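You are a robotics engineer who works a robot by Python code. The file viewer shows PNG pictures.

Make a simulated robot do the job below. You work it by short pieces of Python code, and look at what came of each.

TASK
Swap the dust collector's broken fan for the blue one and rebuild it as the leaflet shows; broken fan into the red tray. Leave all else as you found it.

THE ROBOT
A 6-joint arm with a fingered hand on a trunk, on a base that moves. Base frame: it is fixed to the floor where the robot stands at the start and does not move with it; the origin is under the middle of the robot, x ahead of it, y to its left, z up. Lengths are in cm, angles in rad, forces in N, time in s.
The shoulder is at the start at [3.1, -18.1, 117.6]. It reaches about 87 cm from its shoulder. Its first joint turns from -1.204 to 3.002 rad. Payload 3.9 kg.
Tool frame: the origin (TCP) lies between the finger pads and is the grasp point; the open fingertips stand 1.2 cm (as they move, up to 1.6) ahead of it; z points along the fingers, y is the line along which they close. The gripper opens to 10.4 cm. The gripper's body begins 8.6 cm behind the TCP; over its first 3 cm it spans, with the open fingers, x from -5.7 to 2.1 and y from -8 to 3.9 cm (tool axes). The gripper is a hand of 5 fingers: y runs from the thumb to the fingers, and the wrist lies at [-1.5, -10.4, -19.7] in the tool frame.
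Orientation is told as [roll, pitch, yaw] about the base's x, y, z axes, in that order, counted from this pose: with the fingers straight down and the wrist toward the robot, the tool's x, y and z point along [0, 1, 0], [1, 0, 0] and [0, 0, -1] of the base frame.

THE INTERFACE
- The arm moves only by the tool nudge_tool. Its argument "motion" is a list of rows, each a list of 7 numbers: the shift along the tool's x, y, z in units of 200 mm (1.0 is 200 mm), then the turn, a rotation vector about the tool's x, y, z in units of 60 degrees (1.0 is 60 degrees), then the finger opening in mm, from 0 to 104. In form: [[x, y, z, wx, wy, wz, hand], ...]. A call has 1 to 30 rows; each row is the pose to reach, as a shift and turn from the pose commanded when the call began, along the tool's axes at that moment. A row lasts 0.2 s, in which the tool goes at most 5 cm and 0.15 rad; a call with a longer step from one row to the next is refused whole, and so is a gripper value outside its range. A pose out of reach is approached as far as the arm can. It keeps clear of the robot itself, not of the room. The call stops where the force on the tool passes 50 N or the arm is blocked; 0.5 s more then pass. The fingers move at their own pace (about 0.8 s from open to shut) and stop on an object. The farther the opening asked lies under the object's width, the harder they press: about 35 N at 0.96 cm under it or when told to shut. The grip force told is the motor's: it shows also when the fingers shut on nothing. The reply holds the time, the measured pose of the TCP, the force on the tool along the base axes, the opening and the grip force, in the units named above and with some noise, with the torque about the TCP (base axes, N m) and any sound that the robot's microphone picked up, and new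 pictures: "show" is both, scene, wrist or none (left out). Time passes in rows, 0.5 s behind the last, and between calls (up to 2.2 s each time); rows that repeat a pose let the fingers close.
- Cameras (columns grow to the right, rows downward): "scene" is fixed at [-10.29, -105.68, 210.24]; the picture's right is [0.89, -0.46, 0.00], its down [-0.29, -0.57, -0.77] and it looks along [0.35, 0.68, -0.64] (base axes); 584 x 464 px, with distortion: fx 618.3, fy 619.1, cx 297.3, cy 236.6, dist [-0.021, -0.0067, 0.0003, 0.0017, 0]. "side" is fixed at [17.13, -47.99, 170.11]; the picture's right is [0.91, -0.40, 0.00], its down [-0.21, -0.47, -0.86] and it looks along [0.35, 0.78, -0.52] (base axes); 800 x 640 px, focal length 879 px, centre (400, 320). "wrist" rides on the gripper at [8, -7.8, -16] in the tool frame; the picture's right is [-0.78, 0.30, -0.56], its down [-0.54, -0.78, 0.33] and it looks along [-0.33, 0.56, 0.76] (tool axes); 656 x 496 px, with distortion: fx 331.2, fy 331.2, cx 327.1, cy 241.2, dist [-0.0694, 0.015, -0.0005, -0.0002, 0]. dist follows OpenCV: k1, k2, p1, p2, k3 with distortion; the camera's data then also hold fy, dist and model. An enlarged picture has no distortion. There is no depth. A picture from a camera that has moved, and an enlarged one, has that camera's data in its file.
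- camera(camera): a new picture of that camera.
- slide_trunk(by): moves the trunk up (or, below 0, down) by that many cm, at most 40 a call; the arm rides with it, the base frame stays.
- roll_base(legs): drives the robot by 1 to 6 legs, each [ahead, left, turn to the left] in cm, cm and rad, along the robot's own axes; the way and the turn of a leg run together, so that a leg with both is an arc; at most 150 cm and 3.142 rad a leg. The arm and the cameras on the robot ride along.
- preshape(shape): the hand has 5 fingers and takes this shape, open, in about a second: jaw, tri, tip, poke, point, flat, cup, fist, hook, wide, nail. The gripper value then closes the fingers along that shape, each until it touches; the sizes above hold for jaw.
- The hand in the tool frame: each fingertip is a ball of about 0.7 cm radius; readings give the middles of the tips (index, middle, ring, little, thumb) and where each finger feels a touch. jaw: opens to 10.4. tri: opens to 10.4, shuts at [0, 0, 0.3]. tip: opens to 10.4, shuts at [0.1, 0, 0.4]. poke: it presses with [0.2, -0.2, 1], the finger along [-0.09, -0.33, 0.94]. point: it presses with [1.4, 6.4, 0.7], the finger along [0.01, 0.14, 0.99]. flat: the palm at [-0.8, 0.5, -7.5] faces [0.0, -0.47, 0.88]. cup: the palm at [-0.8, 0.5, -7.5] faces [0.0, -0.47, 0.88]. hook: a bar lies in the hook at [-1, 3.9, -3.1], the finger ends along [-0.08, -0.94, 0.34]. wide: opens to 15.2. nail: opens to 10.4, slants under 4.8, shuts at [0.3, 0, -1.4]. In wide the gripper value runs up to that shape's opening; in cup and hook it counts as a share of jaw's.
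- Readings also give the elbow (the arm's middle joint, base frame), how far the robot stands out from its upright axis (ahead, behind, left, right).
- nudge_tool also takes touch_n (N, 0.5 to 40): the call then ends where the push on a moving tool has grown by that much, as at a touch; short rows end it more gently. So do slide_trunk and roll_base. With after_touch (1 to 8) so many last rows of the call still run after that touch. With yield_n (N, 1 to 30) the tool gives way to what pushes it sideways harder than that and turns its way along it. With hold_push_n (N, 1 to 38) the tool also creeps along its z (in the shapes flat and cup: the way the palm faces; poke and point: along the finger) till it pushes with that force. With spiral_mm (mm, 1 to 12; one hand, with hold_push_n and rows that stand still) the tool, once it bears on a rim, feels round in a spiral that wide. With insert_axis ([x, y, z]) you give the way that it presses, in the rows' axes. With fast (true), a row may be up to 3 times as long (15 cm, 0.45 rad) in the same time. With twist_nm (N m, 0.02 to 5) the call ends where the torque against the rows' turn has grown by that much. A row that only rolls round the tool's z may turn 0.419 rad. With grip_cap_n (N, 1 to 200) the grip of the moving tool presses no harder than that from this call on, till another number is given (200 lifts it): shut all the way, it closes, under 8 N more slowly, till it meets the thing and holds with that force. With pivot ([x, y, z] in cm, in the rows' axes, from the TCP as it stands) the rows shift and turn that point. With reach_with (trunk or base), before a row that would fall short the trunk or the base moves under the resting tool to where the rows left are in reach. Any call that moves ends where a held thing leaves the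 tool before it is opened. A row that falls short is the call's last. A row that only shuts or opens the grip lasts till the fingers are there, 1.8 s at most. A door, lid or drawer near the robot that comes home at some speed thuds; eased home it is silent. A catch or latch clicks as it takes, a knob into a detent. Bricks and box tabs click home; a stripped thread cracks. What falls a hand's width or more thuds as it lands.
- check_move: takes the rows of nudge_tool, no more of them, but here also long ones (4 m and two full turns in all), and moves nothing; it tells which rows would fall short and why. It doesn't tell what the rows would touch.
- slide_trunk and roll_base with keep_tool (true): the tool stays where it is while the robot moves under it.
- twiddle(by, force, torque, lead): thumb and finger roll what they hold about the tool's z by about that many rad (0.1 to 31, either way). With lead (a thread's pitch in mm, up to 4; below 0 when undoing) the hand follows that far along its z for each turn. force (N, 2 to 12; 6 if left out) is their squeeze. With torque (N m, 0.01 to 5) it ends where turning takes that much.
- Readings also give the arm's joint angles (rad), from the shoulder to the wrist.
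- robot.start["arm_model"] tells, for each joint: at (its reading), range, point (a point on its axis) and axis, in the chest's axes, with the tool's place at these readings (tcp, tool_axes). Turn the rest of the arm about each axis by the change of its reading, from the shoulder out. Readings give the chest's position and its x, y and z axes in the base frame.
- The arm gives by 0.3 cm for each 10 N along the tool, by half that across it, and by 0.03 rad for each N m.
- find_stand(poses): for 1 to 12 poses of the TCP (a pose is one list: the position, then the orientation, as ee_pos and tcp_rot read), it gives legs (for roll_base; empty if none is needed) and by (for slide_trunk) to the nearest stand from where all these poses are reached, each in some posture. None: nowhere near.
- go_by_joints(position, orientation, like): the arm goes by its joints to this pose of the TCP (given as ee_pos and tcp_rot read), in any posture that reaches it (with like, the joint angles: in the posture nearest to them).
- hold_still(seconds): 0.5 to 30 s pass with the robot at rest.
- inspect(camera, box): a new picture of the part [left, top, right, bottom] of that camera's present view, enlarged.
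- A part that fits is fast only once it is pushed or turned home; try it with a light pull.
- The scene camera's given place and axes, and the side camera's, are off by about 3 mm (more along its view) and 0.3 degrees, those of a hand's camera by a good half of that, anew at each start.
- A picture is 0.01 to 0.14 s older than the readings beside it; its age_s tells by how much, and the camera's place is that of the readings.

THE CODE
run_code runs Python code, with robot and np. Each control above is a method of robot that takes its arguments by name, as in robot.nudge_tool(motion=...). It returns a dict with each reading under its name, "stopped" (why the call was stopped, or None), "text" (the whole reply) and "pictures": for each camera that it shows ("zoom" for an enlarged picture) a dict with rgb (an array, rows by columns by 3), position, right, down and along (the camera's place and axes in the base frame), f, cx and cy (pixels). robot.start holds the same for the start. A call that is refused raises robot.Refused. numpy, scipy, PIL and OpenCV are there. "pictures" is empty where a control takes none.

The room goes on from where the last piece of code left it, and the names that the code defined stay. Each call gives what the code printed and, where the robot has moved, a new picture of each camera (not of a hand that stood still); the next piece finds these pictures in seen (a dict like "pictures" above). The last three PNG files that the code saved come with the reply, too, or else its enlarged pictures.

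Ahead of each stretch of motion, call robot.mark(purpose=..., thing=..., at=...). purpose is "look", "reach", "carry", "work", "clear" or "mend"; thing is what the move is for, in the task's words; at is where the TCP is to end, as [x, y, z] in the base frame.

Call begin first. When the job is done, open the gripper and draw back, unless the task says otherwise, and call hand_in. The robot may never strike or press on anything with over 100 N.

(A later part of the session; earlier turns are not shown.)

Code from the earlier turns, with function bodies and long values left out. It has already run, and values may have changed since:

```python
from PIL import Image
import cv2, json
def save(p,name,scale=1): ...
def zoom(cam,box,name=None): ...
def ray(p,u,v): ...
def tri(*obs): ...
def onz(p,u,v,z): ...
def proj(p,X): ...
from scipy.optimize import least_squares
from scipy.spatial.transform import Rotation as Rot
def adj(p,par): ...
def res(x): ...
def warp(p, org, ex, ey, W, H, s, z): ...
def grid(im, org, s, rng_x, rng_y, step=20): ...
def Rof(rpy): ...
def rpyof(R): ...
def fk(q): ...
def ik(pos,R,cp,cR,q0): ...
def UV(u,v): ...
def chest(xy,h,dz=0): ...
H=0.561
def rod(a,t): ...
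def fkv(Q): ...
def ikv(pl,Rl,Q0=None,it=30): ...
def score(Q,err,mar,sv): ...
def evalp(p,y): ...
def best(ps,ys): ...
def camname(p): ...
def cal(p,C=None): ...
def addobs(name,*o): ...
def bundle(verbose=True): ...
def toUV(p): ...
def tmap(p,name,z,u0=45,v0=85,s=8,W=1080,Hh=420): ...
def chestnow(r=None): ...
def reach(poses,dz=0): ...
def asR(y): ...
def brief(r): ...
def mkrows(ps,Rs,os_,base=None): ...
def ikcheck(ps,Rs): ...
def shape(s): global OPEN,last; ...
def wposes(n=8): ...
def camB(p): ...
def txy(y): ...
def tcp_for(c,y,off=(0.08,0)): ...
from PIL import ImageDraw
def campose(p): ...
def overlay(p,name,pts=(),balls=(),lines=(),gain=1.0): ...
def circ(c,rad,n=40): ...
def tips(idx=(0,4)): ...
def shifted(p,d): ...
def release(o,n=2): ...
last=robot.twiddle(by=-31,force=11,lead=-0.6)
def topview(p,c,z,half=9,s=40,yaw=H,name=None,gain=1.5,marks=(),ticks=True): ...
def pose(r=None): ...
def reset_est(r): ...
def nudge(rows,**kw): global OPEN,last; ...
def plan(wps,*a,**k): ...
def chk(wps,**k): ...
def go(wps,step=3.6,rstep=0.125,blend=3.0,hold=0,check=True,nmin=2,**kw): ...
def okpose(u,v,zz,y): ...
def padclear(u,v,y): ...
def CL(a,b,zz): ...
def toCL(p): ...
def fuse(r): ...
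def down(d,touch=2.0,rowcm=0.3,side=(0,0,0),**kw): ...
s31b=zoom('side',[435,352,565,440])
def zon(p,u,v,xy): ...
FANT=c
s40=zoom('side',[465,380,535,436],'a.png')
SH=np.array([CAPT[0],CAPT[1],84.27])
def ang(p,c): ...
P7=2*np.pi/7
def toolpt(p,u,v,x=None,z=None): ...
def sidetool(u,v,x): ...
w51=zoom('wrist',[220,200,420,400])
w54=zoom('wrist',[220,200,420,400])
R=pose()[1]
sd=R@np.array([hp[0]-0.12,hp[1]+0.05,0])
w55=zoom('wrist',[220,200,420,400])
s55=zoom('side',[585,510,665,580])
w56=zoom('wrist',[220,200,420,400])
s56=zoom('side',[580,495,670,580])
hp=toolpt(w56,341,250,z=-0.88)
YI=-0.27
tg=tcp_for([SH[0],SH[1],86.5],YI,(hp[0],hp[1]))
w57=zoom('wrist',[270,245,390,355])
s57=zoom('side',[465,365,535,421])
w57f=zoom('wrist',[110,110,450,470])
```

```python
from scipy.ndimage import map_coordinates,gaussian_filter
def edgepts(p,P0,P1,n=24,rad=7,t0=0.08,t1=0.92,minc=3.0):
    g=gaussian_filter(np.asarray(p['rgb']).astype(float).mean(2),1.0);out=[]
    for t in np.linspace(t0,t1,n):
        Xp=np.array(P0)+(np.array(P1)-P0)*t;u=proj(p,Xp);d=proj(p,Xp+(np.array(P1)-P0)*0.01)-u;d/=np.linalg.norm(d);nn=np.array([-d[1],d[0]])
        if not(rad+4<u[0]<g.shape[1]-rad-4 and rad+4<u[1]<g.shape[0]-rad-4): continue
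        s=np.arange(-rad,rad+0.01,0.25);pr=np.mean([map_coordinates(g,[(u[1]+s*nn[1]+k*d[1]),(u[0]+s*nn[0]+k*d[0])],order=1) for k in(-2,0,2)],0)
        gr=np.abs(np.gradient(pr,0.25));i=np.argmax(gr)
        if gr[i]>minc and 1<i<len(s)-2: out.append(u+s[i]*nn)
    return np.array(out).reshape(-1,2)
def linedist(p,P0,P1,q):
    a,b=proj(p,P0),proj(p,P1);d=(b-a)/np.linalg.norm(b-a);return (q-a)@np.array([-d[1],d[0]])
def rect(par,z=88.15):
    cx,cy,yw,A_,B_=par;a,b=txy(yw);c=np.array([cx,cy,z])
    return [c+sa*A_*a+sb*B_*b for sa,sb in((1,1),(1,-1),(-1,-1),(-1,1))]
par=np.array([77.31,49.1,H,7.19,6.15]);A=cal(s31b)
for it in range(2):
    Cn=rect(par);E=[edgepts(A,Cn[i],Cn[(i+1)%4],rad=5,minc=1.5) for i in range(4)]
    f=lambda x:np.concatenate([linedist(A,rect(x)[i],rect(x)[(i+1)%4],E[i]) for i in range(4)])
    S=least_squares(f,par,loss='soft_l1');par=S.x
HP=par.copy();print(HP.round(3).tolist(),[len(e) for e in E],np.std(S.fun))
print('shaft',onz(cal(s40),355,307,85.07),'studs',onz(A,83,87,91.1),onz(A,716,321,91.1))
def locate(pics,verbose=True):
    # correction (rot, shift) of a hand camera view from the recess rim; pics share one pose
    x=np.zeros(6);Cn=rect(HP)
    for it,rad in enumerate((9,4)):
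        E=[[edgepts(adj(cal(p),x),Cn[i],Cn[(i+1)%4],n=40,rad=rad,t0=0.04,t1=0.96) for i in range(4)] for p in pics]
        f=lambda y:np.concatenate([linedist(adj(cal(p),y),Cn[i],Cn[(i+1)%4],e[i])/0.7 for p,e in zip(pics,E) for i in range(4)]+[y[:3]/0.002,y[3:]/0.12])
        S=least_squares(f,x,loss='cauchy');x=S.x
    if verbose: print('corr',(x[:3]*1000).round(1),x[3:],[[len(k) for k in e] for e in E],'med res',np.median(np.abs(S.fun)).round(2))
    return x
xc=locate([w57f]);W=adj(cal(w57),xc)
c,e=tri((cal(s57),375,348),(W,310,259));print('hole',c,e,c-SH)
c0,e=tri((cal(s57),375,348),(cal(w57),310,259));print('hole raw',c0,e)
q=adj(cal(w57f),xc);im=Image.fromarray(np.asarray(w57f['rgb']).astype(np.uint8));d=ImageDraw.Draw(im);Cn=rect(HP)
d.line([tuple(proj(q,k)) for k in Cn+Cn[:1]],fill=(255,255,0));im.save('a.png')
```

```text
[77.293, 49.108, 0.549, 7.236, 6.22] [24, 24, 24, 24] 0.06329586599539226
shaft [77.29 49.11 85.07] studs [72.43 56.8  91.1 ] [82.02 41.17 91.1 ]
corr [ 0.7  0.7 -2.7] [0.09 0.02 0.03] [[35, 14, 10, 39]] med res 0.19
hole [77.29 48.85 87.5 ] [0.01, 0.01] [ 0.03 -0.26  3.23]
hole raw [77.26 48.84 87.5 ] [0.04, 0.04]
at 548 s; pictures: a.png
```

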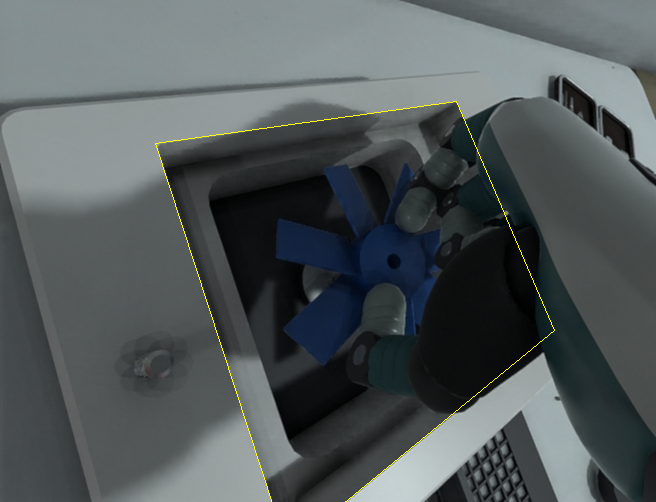

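```python
w57g=zoom('wrist',[220,200,420,400]);overlay(w57g,'a.png',gain=1.5)
def fanmodel(x,zl=-1.25,zh=-0.22,rt=4.75,hw=0.88):
    R=Rot.from_rotvec([x[3],x[4],0]).as_matrix();P={}
    for k in range(7):
        a=x[5]+k*P7;er=np.array([np.cos(a),np.sin(a),0]);et=np.array([-np.sin(a),np.cos(a),0])
        P['h%d'%k]=x[:3]+R@(rt*er+hw*et+[0,0,zh]);P['l%d'%k]=x[:3]+R@(rt*er-hw*et+[0,0,zl])
    P['c']=x[:3].copy();return P
def fitfan(obsl,x0):
    P=fanmodel(x0);asg=[(p,u,v,min(P,key=lambda k:np.linalg.norm(proj(p,P[k])-(u,v)))) for p,u,v in obsl]
    f=lambda x:np.concatenate([(proj(p,fanmodel(x)[k])-(u,v))/p['f']*np.linalg.norm(p['position']-x[:3])/0.04 for p,u,v,k in asg])
    S=least_squares(f,x0,loss='soft_l1');print([a[3] for a in asg],np.abs(S.fun).mean().round(2),S.x.round(3).tolist());return S.x
a=cal(s55);b=cal(w55)
x_t=fitfan([(a,380,325),(a,711,430),(a,660,561),(a,540,579),(a,242,543),(a,129,533),(b,342,249),(b,129,167),(b,128,238),(b,137,372),(b,211,439),(b,217,73),(b,257,69)],np.r_[FANT,0,0,-0.1])
```

```text
['c', 'h6', 'l6', 'h5', 'h4', 'l4', 'c', 'l2', 'h2', 'l3', 'h3', 'h1', 'l1'] 0.62 [79.342, 17.75, 82.681, 0.01, -0.018, -0.098]
at 548 s; pictures: a.png
```

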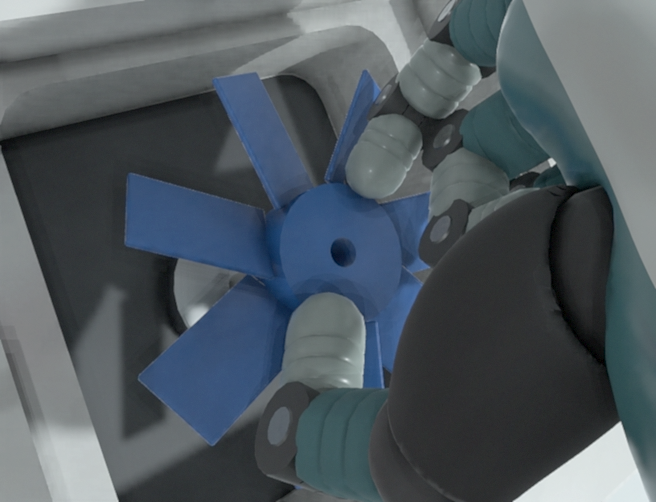

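```python
a=cal(s57);b=adj(cal(w57g),xc)
x_n=fitfan([(a,375,348),(a,696,459),(a,622,579),(a,459,568),(a,719,417),(a,360,613),(a,160,207),(b,344,252),(b,128,174),(b,125,246),(b,139,379),(b,213,445),(b,215,78),(b,256,73),(b,365,71)],np.r_[77.29,48.85,87.5,0,0,-0.23])
Rf=Rot.from_rotvec([x_n[3],x_n[4],0]).as_matrix();bot=x_n[:3]+Rf@[0,0,-1.5];print('bottom of hole',bot,bot[:2]-HP[:2])
```

```text
['c', 'h6', 'l6', 'h5', 'l0', 'l5', 'h2', 'c', 'l2', 'h2', 'l3', 'h3', 'h1', 'l1', 'h0'] 1.12 [77.299, 48.843, 87.469, -0.038, -0.019, -0.236]
bottom of hole [77.33 48.79 85.97] [ 0.03 -0.32]
at 548 s; pictures: none, as the robot has not moved
```

```python
p0,Rc=pose();dR=Rot.from_rotvec([0.03,0,0]).as_matrix()
want=np.array([HP[0],HP[1],85.4]);p1=want-dR@(bot-p0);R1=dR@Rc
ps=[p0+(p1-p0)*t for t in(0.5,1,1)];Rs=[Rot.from_rotvec([0.03*t,0,0]).as_matrix()@Rc for t in(0.5,1,1)]
nudge(mkrows(ps,Rs,[0]*3))
w58=zoom('wrist',[220,200,420,400]);overlay(w58,'a.png',gain=1.5);s58=zoom('side',[465,365,535,421]);overlay(s58,'b.png',gain=1.4);w58f=zoom('wrist',[110,110,450,470])
xc=locate([w58f])
```

```text
t 548.7 pos [77.43, 49.08, 86.07] rot [0.031, 0.011, -0.272] F [0.5, 0.1, -0.1] T [-0.02, 0.02, -0.02] open 2.41 grip 6.2 stopped None
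   | touch: [[-0.11, 1.36, -0.82], -, -, -, [0.01, -1.64, -0.71]]
   | joints allow a turn about the tool's z of: [1.396, -1.92]
   est [77.42 49.08 86.02] [0.03, 0.01, -0.272]
corr [ 0.3  1.3 -2.8] [-0.12 -0.02  0.22] [[36, 28, 8, 40]] med res 0.15
at 549 s; pictures: scene, wrist, side, a.png, b.png
```

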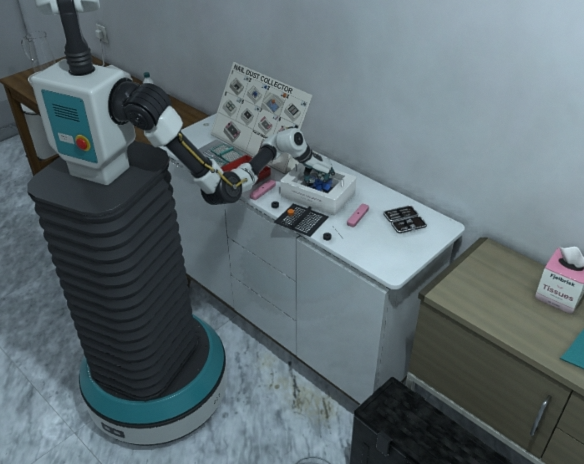

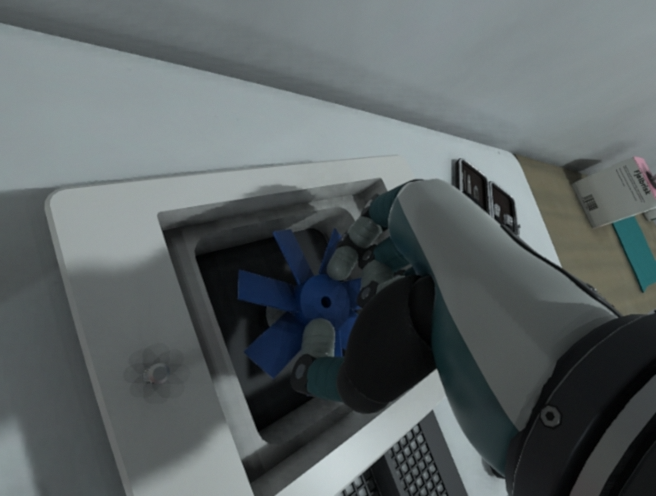

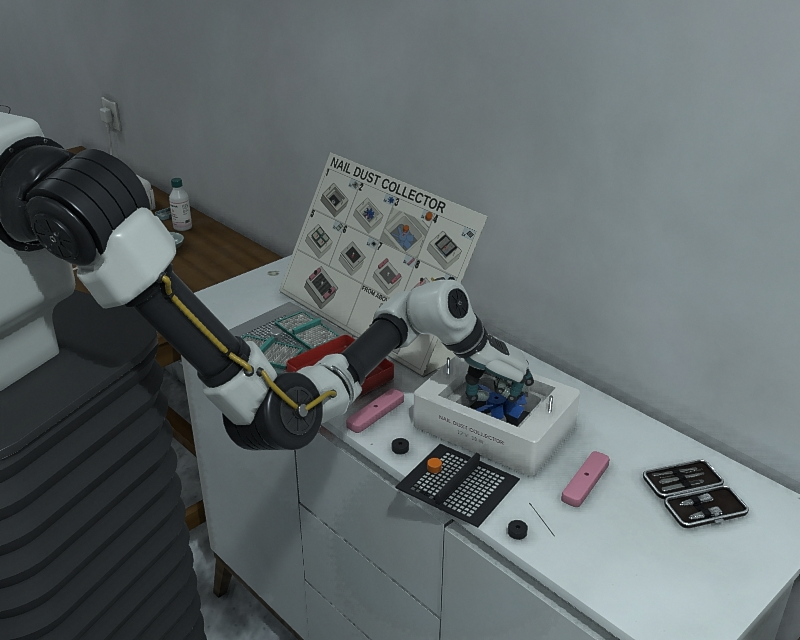

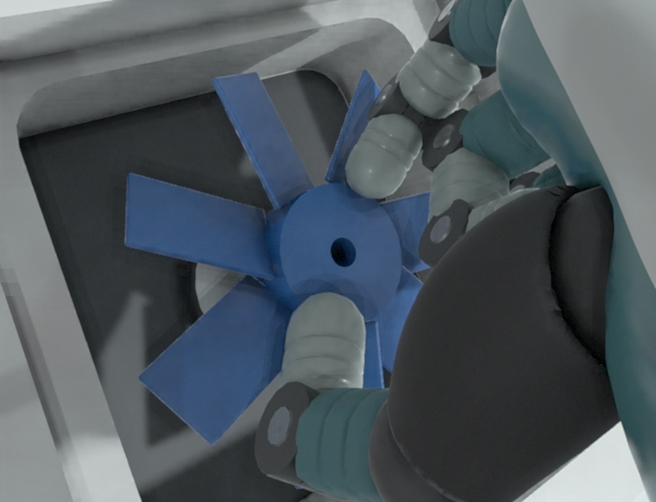

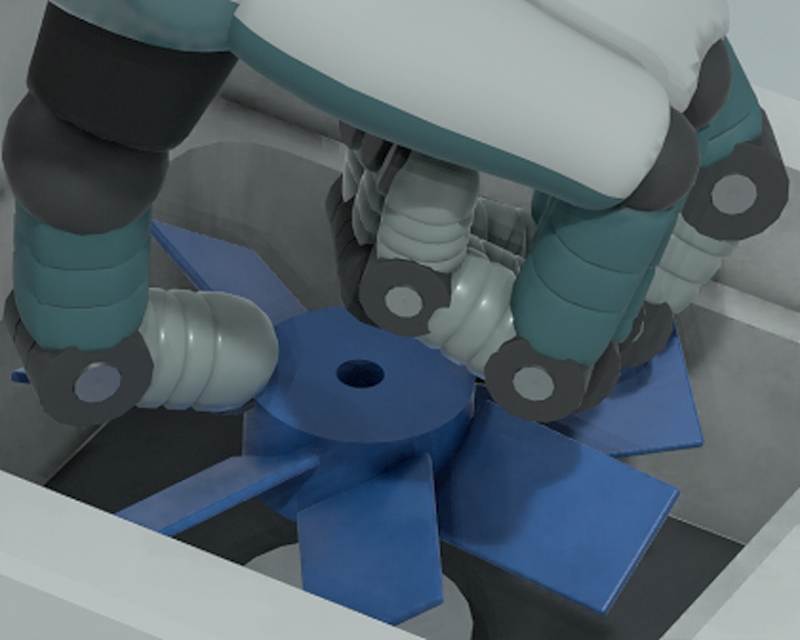

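```python
a=cal(s58);b=adj(cal(w58),xc)
c,e=tri((a,360,374),(b,344,252));print(c,e,c[:2]-HP[:2])
x_n=fitfan([(a,360,374),(a,679,492),(a,605,612),(a,442,600),(a,703,444),(a,151,222),(b,344,252),(b,128,174),(b,125,246),(b,139,379),(b,213,445),(b,215,78),(b,256,73),(b,365,71)],np.r_[c,0,0,-0.23])
Rf=Rot.from_rotvec([x_n[3]-0.01,x_n[4]+0.018,0]).as_matrix();bot=c+Rf@[0,0,-1.5];off=bot[:2]-HP[:2];print('bottom of hole',bot,off)
if np.linalg.norm(off)<0.15:
    sd=np.r_[-off,0]*(1 if np.linalg.norm(off)>0.05 else 0)
    down(1.5,touch=1.6,rowcm=0.12,side=sd)
    w59=zoom('wrist',[220,200,420,400]);overlay(w59,'a.png',gain=1.5);s59=zoom('side',[465,365,535,421]);overlay(s59,'b.png',gain=1.4)
```

```text
[77.22 49.05 86.95] [0.0, 0.0] [-0.07 -0.06]
['c', 'h6', 'l6', 'h5', 'l0', 'h2', 'c', 'l2', 'h2', 'l3', 'h3', 'h1', 'l1', 'h0'] 0.61 [77.221, 49.059, 86.91, -0.004, -0.021, -0.239]
bottom of hole [77.23 49.03 85.45] [-0.07 -0.08]
t 550.5 pos [77.48, 49.24, 85.65] rot [0.031, 0.011, -0.272] F [-0.5, -0.3, 0.2] T [-0.04, -0.02, 0.0] open 2.48 grip 5.8 stopped stopped in row 6: the force on the tool changed by as much as was asked; the commanded pose now lies on the row's line, as far along as the tool got
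   | touch: [[-0.23, 1.36, -0.8], -, -, -, [-0.05, -1.64, -0.69]]
   | joints allow a turn about the tool's z of: [1.396, -1.92]
   | stopped in row 6: the force on the tool changed by as much as was asked; the commanded pose now lies on the row's line, as far along as the tool got
   est [77.48 49.21 85.65] [0.031, 0.011, -0.272]
at 550 s; pictures: scene, wrist, side, a.png, b.png
```

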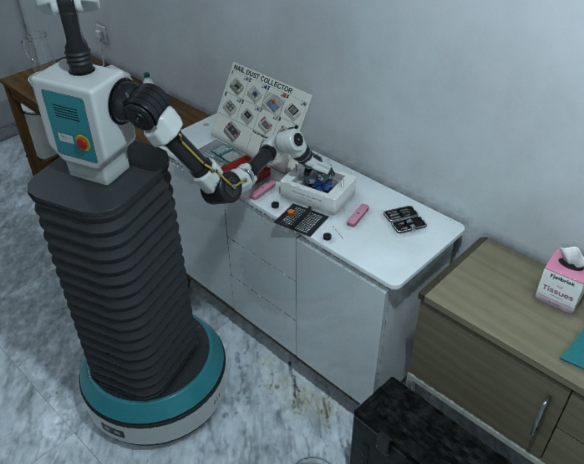

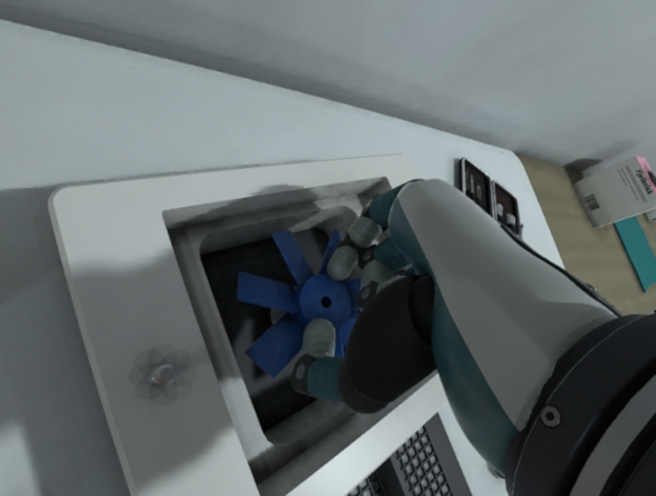

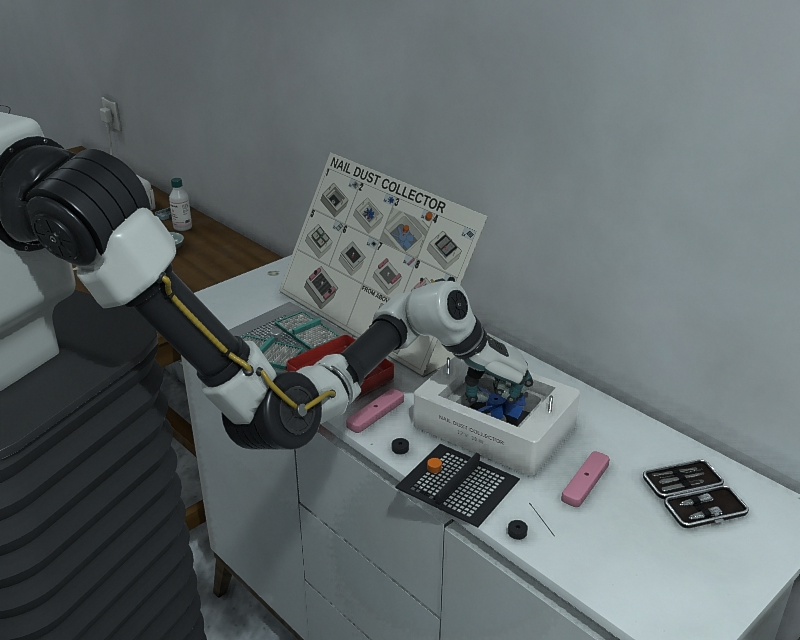

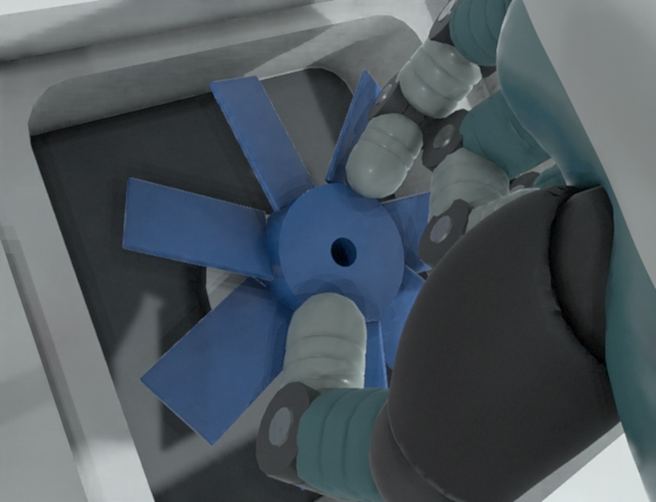

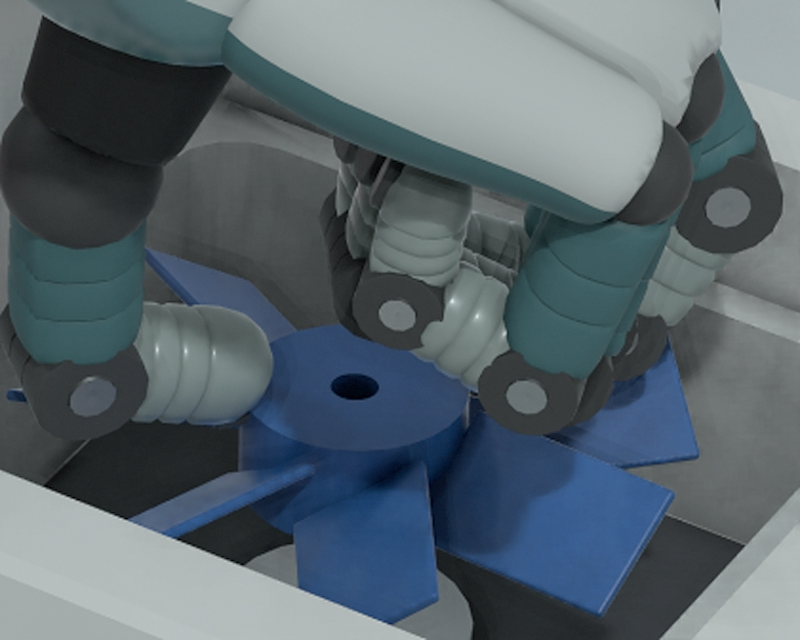

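```python
w59f=zoom('wrist',[110,110,450,470]);xc=locate([w59f])
a=cal(s59);b=adj(cal(w59),xc)
c,e=tri((a,355,387),(b,344,252));print(c,e,c[:2]-HP[:2])
x_n=fitfan([(a,355,387),(a,674,493),(a,601,614),(a,437,598),(a,697,457),(a,145,251),(b,344,252),(b,126,178),(b,123,249),(b,141,380),(b,213,445),(b,211,81),(b,255,77),(b,365,71)],np.r_[c,0,0,-0.23])
Rf=Rot.from_rotvec([x_n[3]-0.01,x_n[4]+0.018,0]).as_matrix();bot=c+Rf@[0,0,-1.5];off=bot[:2]-HP[:2];print('bottom of hole',bot,off)
```

```text
corr [18.3 -1.6 -0.3] [-0.06 -0.33  0.25] [[35, 27, 40, 40]] med res 0.37
[77.24 49.23 86.59] [0.02, 0.02] [-0.05  0.12]
['c', 'h6', 'l6', 'h5', 'l0', 'h2', 'c', 'l2', 'h2', 'l3', 'h3', 'h1', 'l1', 'h0'] 0.74 [77.24, 49.235, 86.555, -0.057, -0.01, -0.235]
bottom of hole [77.23 49.13 85.09] [-0.07  0.02]
at 550 s; pictures: 406_zoom.png
```

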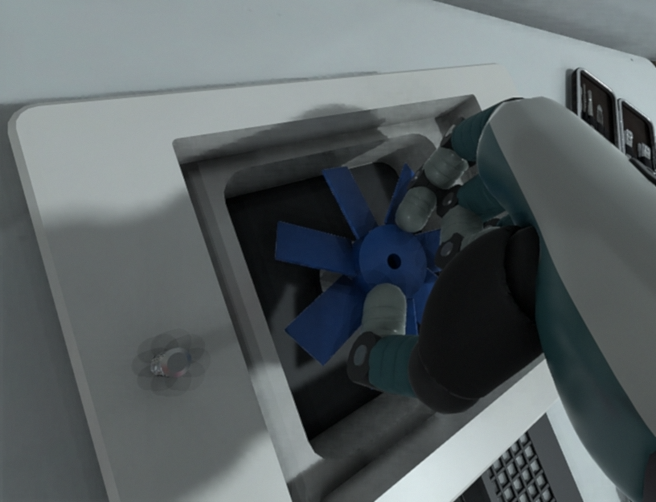

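```python
HANDPOLY=np.array([(312,215),(372,176),(445,170),(670,305),(670,510),(498,510),(428,380),(375,420),(280,420),(282,330),(298,260)],np.float32)
def offhand(p,q,extra=None):
    if len(q)==0: return q
    f=np.c_[327.1+331.2*(q[:,0]-p['cx'])/p['f'],241.2+331.2*(q[:,1]-p['cy'])/p['f']]
    keep=[cv2.pointPolygonTest(HANDPOLY,(float(a),float(b)),False)<0 for a,b in f]
    return q[keep]
def locate(pics,verbose=True,name=None,sides=(0,1,2,3)):
    x=np.zeros(6);Cn=rect(HP)
    for it,rad in enumerate((9,3)):
        E=[[offhand(p,edgepts(adj(cal(p),x),Cn[i],Cn[(i+1)%4],n=40,rad=rad,t0=0.04,t1=0.96)) if i in sides else np.zeros((0,2)) for i in range(4)] for p in pics]
        f=lambda y:np.concatenate([linedist(adj(cal(p),y),Cn[i],Cn[(i+1)%4],e[i])/1.0 for p,e in zip(pics,E) for i in range(4)]+[y[:3]/0.0012,y[3:]/0.12])
        def rho(z):
            r=np.array([np.log1p(z),1/(1+z),-1/(1+z)**2]);r[:,-6:]=np.array([z[-6:],np.ones(6),np.zeros(6)]);return r
        S=least_squares(f,x,loss=rho);x=S.x
    if verbose: print('corr',(x[:3]*1000).round(1),x[3:],[[len(k) for k in e] for e in E],'med res',np.median(np.abs(S.fun)).round(2))
    if name:
        q=adj(cal(pics[0]),x);im=Image.fromarray(np.asarray(pics[0]['rgb']).astype(np.uint8));d=ImageDraw.Draw(im)
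        d.line([tuple(proj(q,k)) for k in Cn+Cn[:1]],fill=(255,255,0))
        for e in E[0]:
            for u,v in e: d.point((u,v),fill=(255,0,0))
        im.save(name)
    return x
for wf_,w_,s_,uv in((w57f,w57g,s57,(375,348)),(w58f,w58,s58,(360,374)),(w59f,w59,s59,(355,387))):
    xc=locate([wf_],name='a.png');c,e=tri((cal(s_),*uv),(adj(cal(w_),xc),344,252));print(c,e,c[:2]-HP[:2])
```

```text
corr [ 0.4  0.1 -1.3] [0.07 0.02 0.03] [[36, 13, 0, 37]] med res 0.07
[77.3  48.84 87.51] [0.0, 0.0] [ 0.01 -0.26]
corr [ 0.2  0.4 -1.5] [-0.15 -0.03  0.21] [[36, 20, 0, 37]] med res 0.04
[77.22 49.05 86.95] [0.0, 0.0] [-0.07 -0.05]
corr [ 0.4  0.2 -1.4] [ 0.01 -0.07  0.11] [[36, 23, 0, 36]] med res 0.23
[77.25 49.21 86.61] [0.0, 0.0] [-0.04  0.1 ]
at 550 s; pictures: a.png
```

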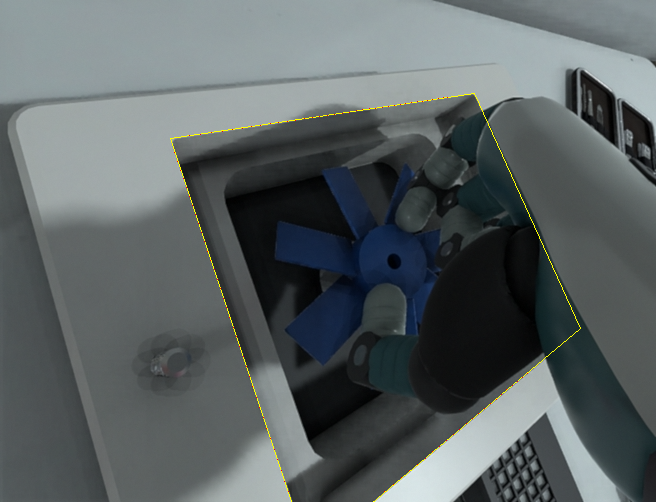

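```python
robot.mark(purpose='work',thing='blue fan',at=[77.5,49.1,83.4])
p0,Rc=pose();ax=[float(v) for v in Rc.T@[0,0,-1]]
offs=[(0.02,-0.04),(0.04,-0.08),(0.05,-0.10),(0.05,-0.10),(0.05,-0.10),(0.05,-0.10)]
nudge(mkrows([p0+[a_,b_,0] for a_,b_ in offs],[Rc]*len(offs),[0]*len(offs)),hold_push_n=1.2,insert_axis=ax)
w60=zoom('wrist',[220,200,420,400]);overlay(w60,'a.png',gain=1.5);s60=zoom('side',[465,365,535,421]);overlay(s60,'b.png',gain=1.4);w60f=zoom('wrist',[110,110,450,470]);xc=locate([w60f])
```

```text
t 551.9 pos [77.47, 49.11, 85.3] rot [0.031, 0.011, -0.272] F [-0.3, -1.1, -0.8] T [-0.01, 0.0, -0.01] open 2.46 grip 5.8 stopped None
   | mean force: [0.15, 0.0, -0.38]
   | touch: [[-0.24, 1.38, -0.83], -, -, -, [-0.02, -1.62, -0.71]]
   | joints allow a turn about the tool's z of: [1.396, -1.92]
   est [77.47 49.11 85.3 ] [0.031, 0.011, -0.272]
corr [ 0.2  0.4 -1.6] [-0.12 -0.08  0.14] [[34, 23, 0, 40]] med res 0.02
at 552 s; pictures: scene, wrist, side, a.png, b.png
```

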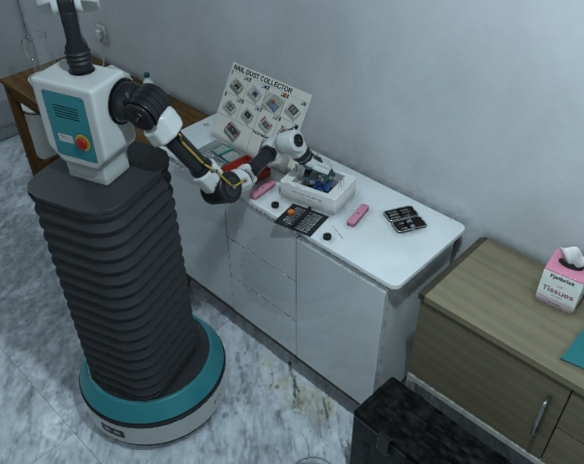

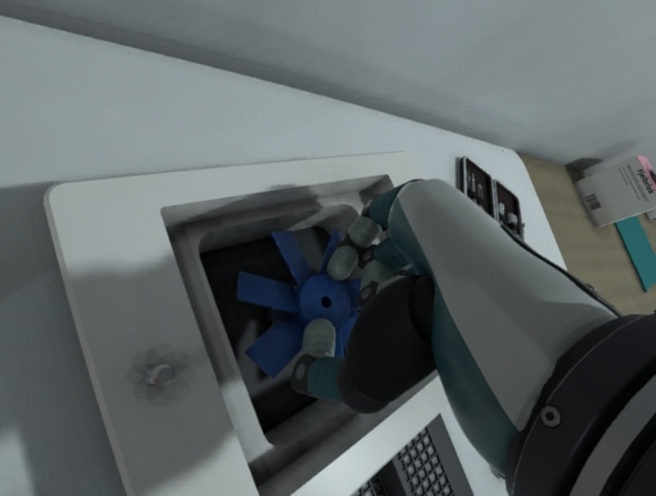

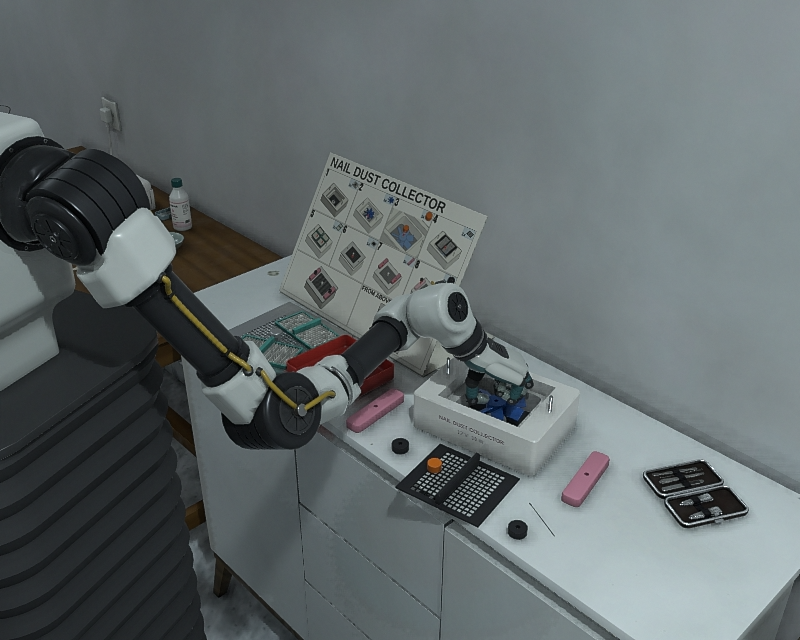

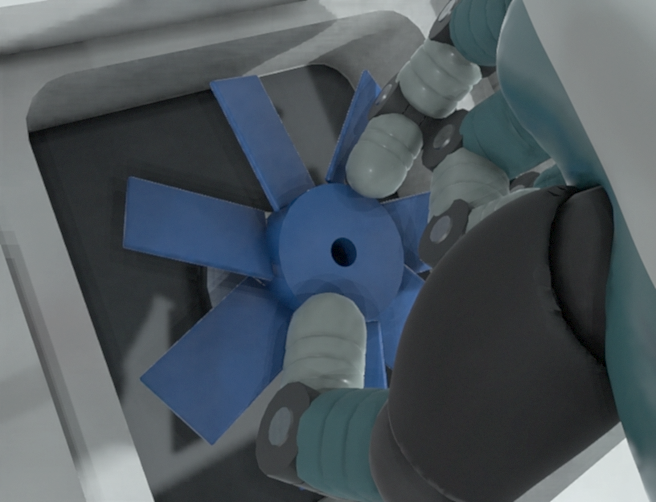

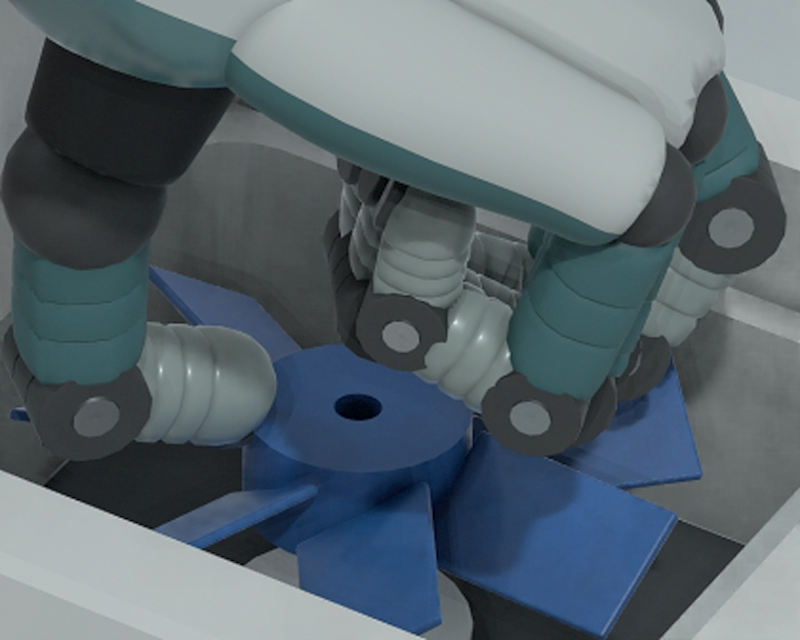

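```python
c,e=tri((cal(s60),358,407),(adj(cal(w60),xc),344,252));print(c,c[:2]-HP[:2])
down(2.4,touch=2.5,rowcm=0.2);print(last['fingertips'])
w61=zoom('wrist',[220,200,420,400]);overlay(w61,'a.png',gain=1.5);s61=zoom('side',[465,380,535,436]);overlay(s61,'b.png',gain=1.4)
```

```text
[77.27 49.12 86.32] [-0.02  0.01]
t 553.6 pos [77.44, 49.19, 84.39] rot [0.031, 0.013, -0.272] F [0.2, -1.1, -0.4] T [0.01, -0.01, 0.0] open 2.38 grip 6.0 stopped stopped in row 6: the force on the tool changed by as much as was asked; the commanded pose now lies on the row's line, as far along as the tool got
   | touch: [[-0.18, 1.28, -0.82], -, -, -, [-0.03, -1.6, -0.67]]
   | joints allow a turn about the tool's z of: [1.396, -1.745]
   | stopped in row 6: the force on the tool changed by as much as was asked; the commanded pose now lies on the row's line, as far along as the tool got
   est [77.45 49.17 84.39] [0.031, 0.012, -0.272]
[[0.13, 1.77, -1.34], [-0.91, -0.21, -5.88], [-2.46, -0.34, -6.65], [-3.72, -0.54, -7.15], [0.11, -2.07, -1.39]]
at 554 s; pictures: scene, wrist, side, a.png, b.png
```

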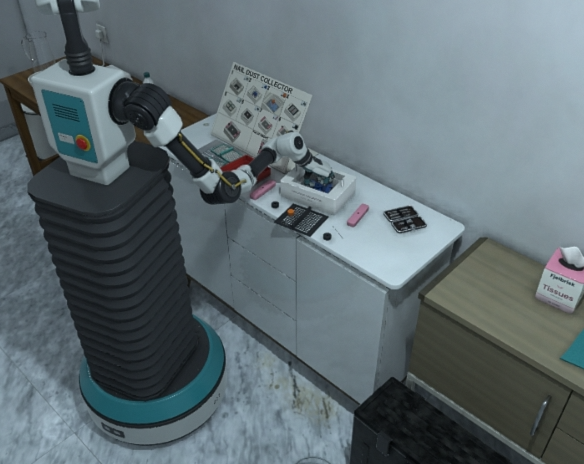

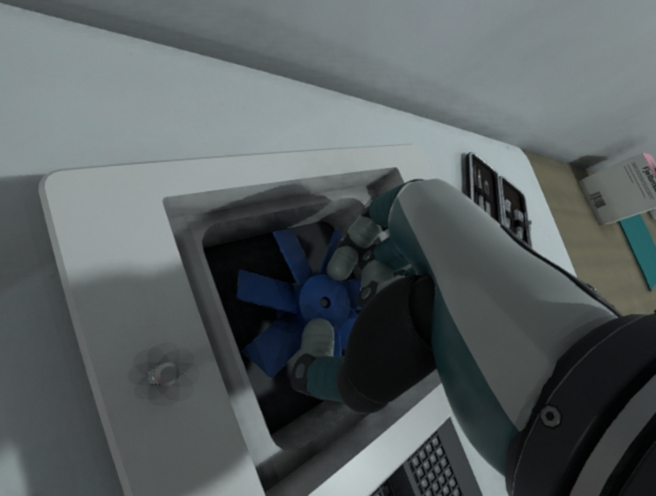

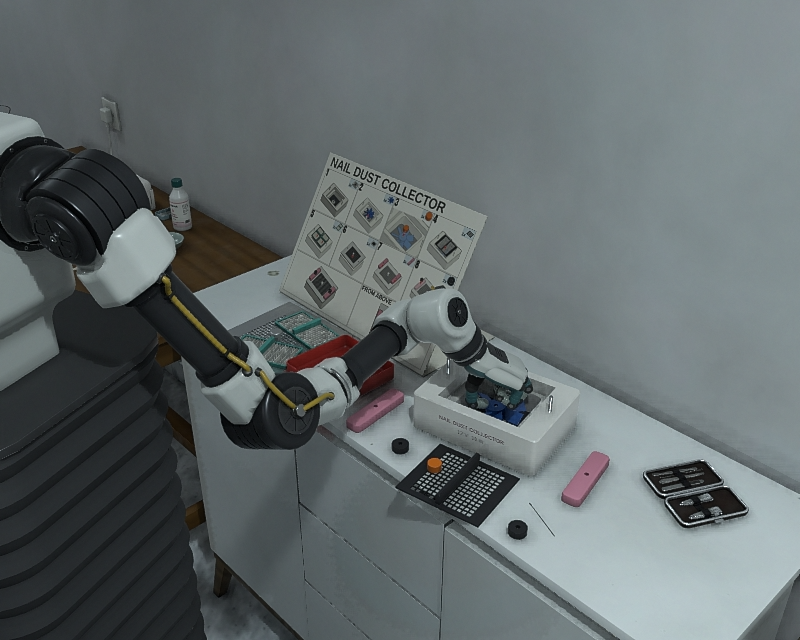

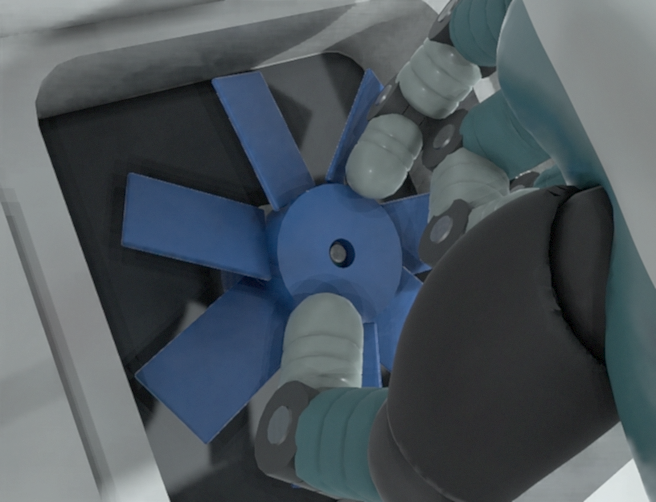

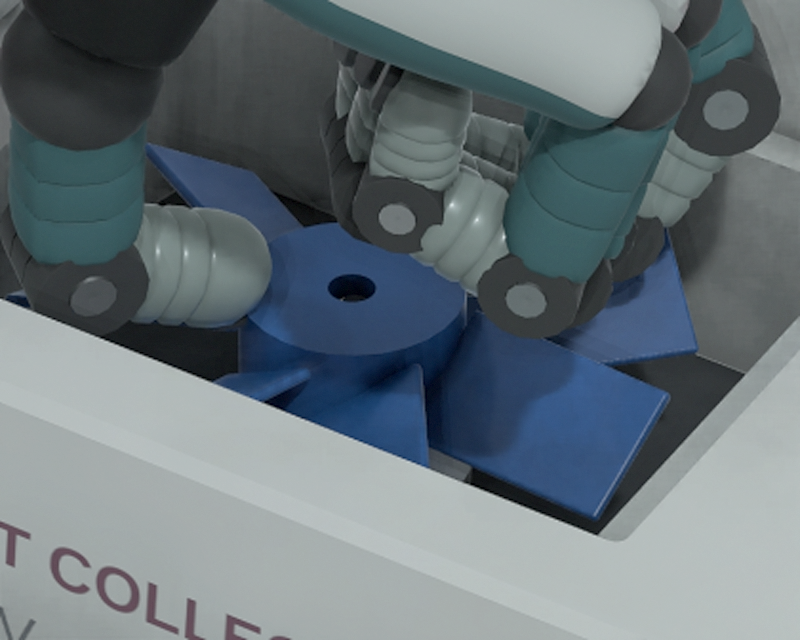

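```python
down(1.5,touch=3.0,rowcm=0.15,side=[0.02,-0.08,0]);print(last['fingertips'])
w62=zoom('wrist',[220,200,420,400]);overlay(w62,'a.png',gain=1.5);s62=zoom('side',[465,380,535,436]);overlay(s62,'b.png',gain=1.4)
```

```text
t 556.2 pos [77.47, 48.95, 83.28] rot [0.031, 0.013, -0.272] F [-0.3, 0.8, -0.1] T [-0.02, -0.01, 0.0] open 2.47 grip 6.6 stopped stopped in row 10: the force on the tool changed by as much as was asked; the commanded pose now lies on the row's line, as far along as the tool got
   | touch: [[-0.17, 1.41, -0.76], -, -, -, [-0.17, -1.65, -0.7]]
   | joints allow a turn about the tool's z of: [1.222, -1.745]
   | stopped in row 10: the force on the tool changed by as much as was asked; the commanded pose now lies on the row's line, as far along as the tool got
   est [77.47 49.   83.28] [0.031, 0.013, -0.272]
[[0.26, 1.88, -1.43], [-0.91, -0.21, -5.88], [-2.46, -0.34, -6.65], [-3.72, -0.54, -7.15], [0.19, -2.14, -1.52]]
at 556 s; pictures: scene, wrist, side, a.png, b.png
```

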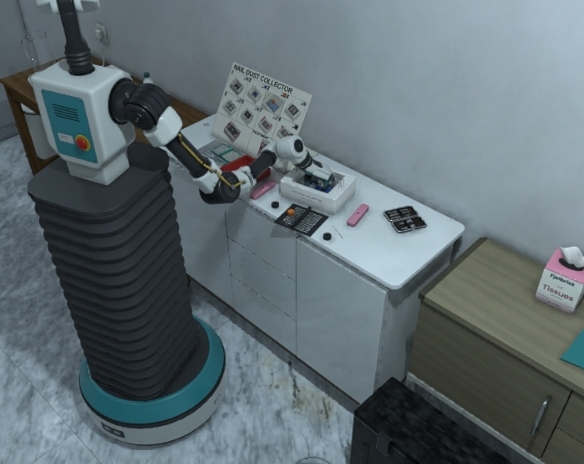

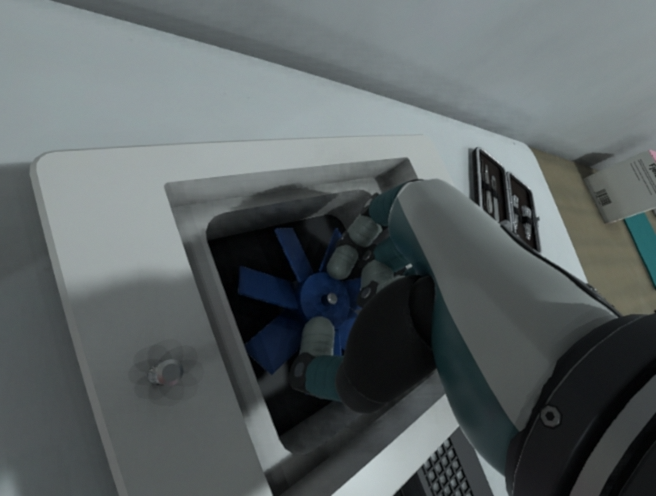

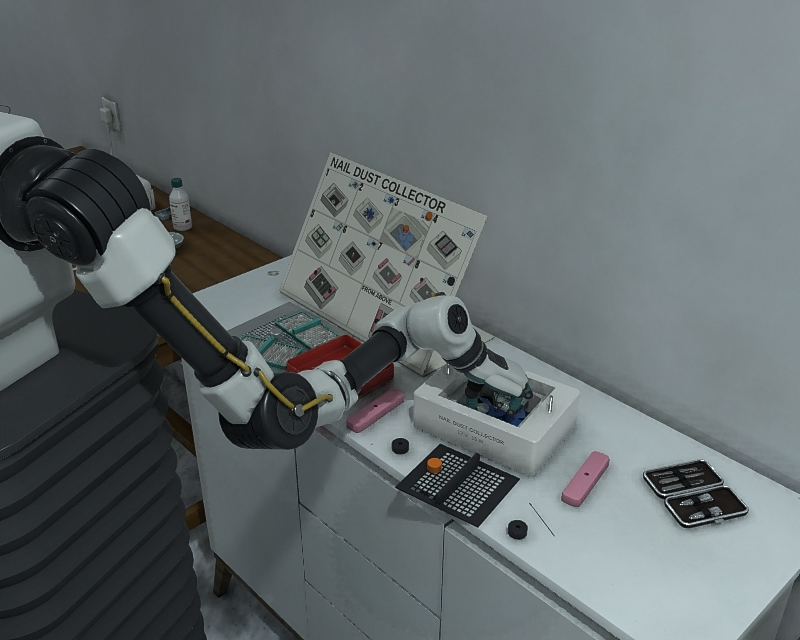

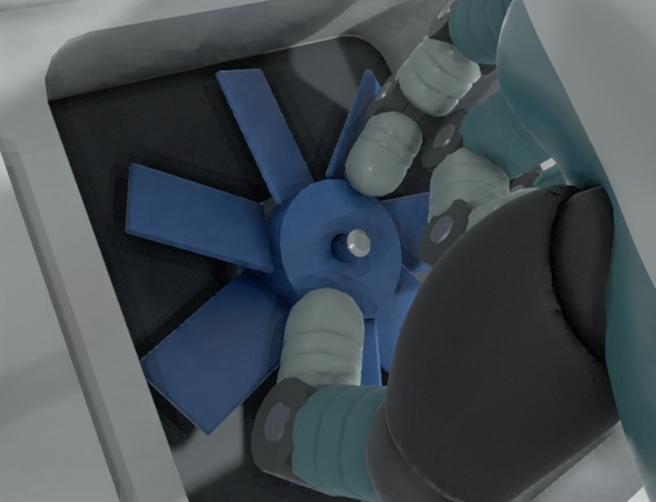

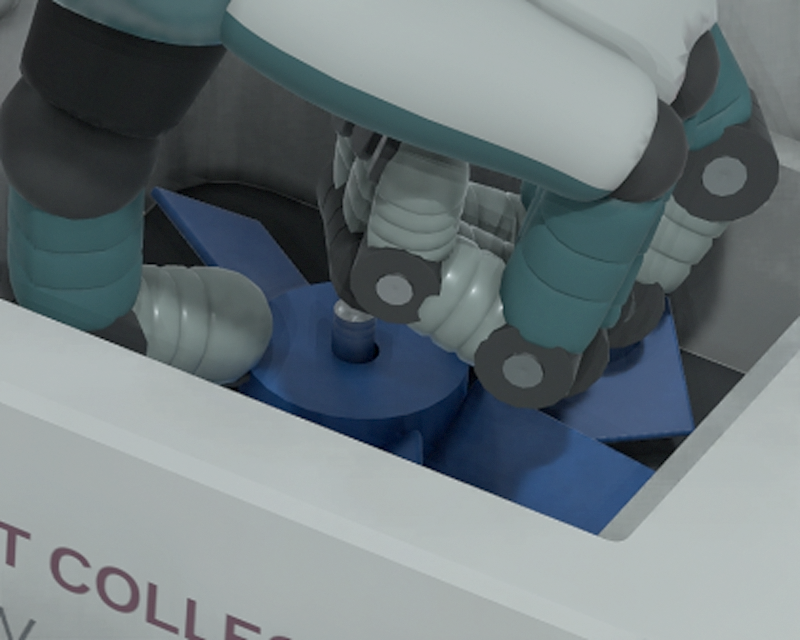

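```python
robot.mark(purpose='clear',thing='blue fan',at=[77.4,49.0,90])
p0,Rc=pose();nudge(mkrows([p0+[0,0,0.05],p0+[0,0,0.15]],[Rc]*2,[41,41]));print(last['fingertips'])
s63=zoom('side',[465,380,535,436]);overlay(s63,'c.png',gain=1.4)
CP=np.array([63.64,43.33,82.65]);YC=0.145
robot.mark(purpose='reach',thing='orange cap',at=CP.tolist())
p0=pose()[0]
go([([p0[0],p0[1],90.2],[0,0,YI],None),(CL(1.6,-9,90.6),0.05,None),([CP[0],CP[1],89.5],YC,None)],step=3.0,blend=1.5)
shape('tri')
w64=zoom('wrist',[220,260,340,370],'a.png');s64=zoom('side',[465,380,535,436],'b.png')
```

```text
t 557.7 pos [77.48, 48.99, 83.26] rot [0.031, 0.011, -0.272] F [-0.5, -0.5, 1.3] T [-0.03, -0.04, 0.04] open 4.11 grip 0.1 stopped None
   | joints allow a turn about the tool's z of: [1.222, -1.745]
   est [77.48 48.99 83.31] [0.031, 0.012, -0.272]
[[0.18, 2.81, -1.5], [-0.86, -0.43, -4.79], [-2.54, -0.53, -5.68], [-3.58, -0.8, -6.24], [0.23, -2.79, -1.52]]
t 560.6 pos [63.7, 43.3, 89.62] rot [-0.005, 0.0, 0.144] F [0.2, -0.4, -0.4] T [0.0, 0.0, 0.02] open 4.14 grip 0.1 stopped None
   | joints allow a turn about the tool's z of: [1.396, -0.175]
   est [63.69 43.31 89.6 ] [-0.003, 0.0, 0.144]
t 561.5 pos [63.71, 43.29, 89.62] rot [-0.007, 0.0, 0.144] F [0.7, 0.4, 0.4] T [0.02, -0.02, 0.02] open 9.33 grip 0.0 stopped None
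[[0.82, 5.6, 0.31], [-1.0, 5.23, 0.37], [-2.45, -0.68, -5.55], [-3.58, -0.8, -6.24], [0.25, -5.89, 0.26]]
at 562 s; pictures: scene, wrist, side, c.png, a.png, b.png
```

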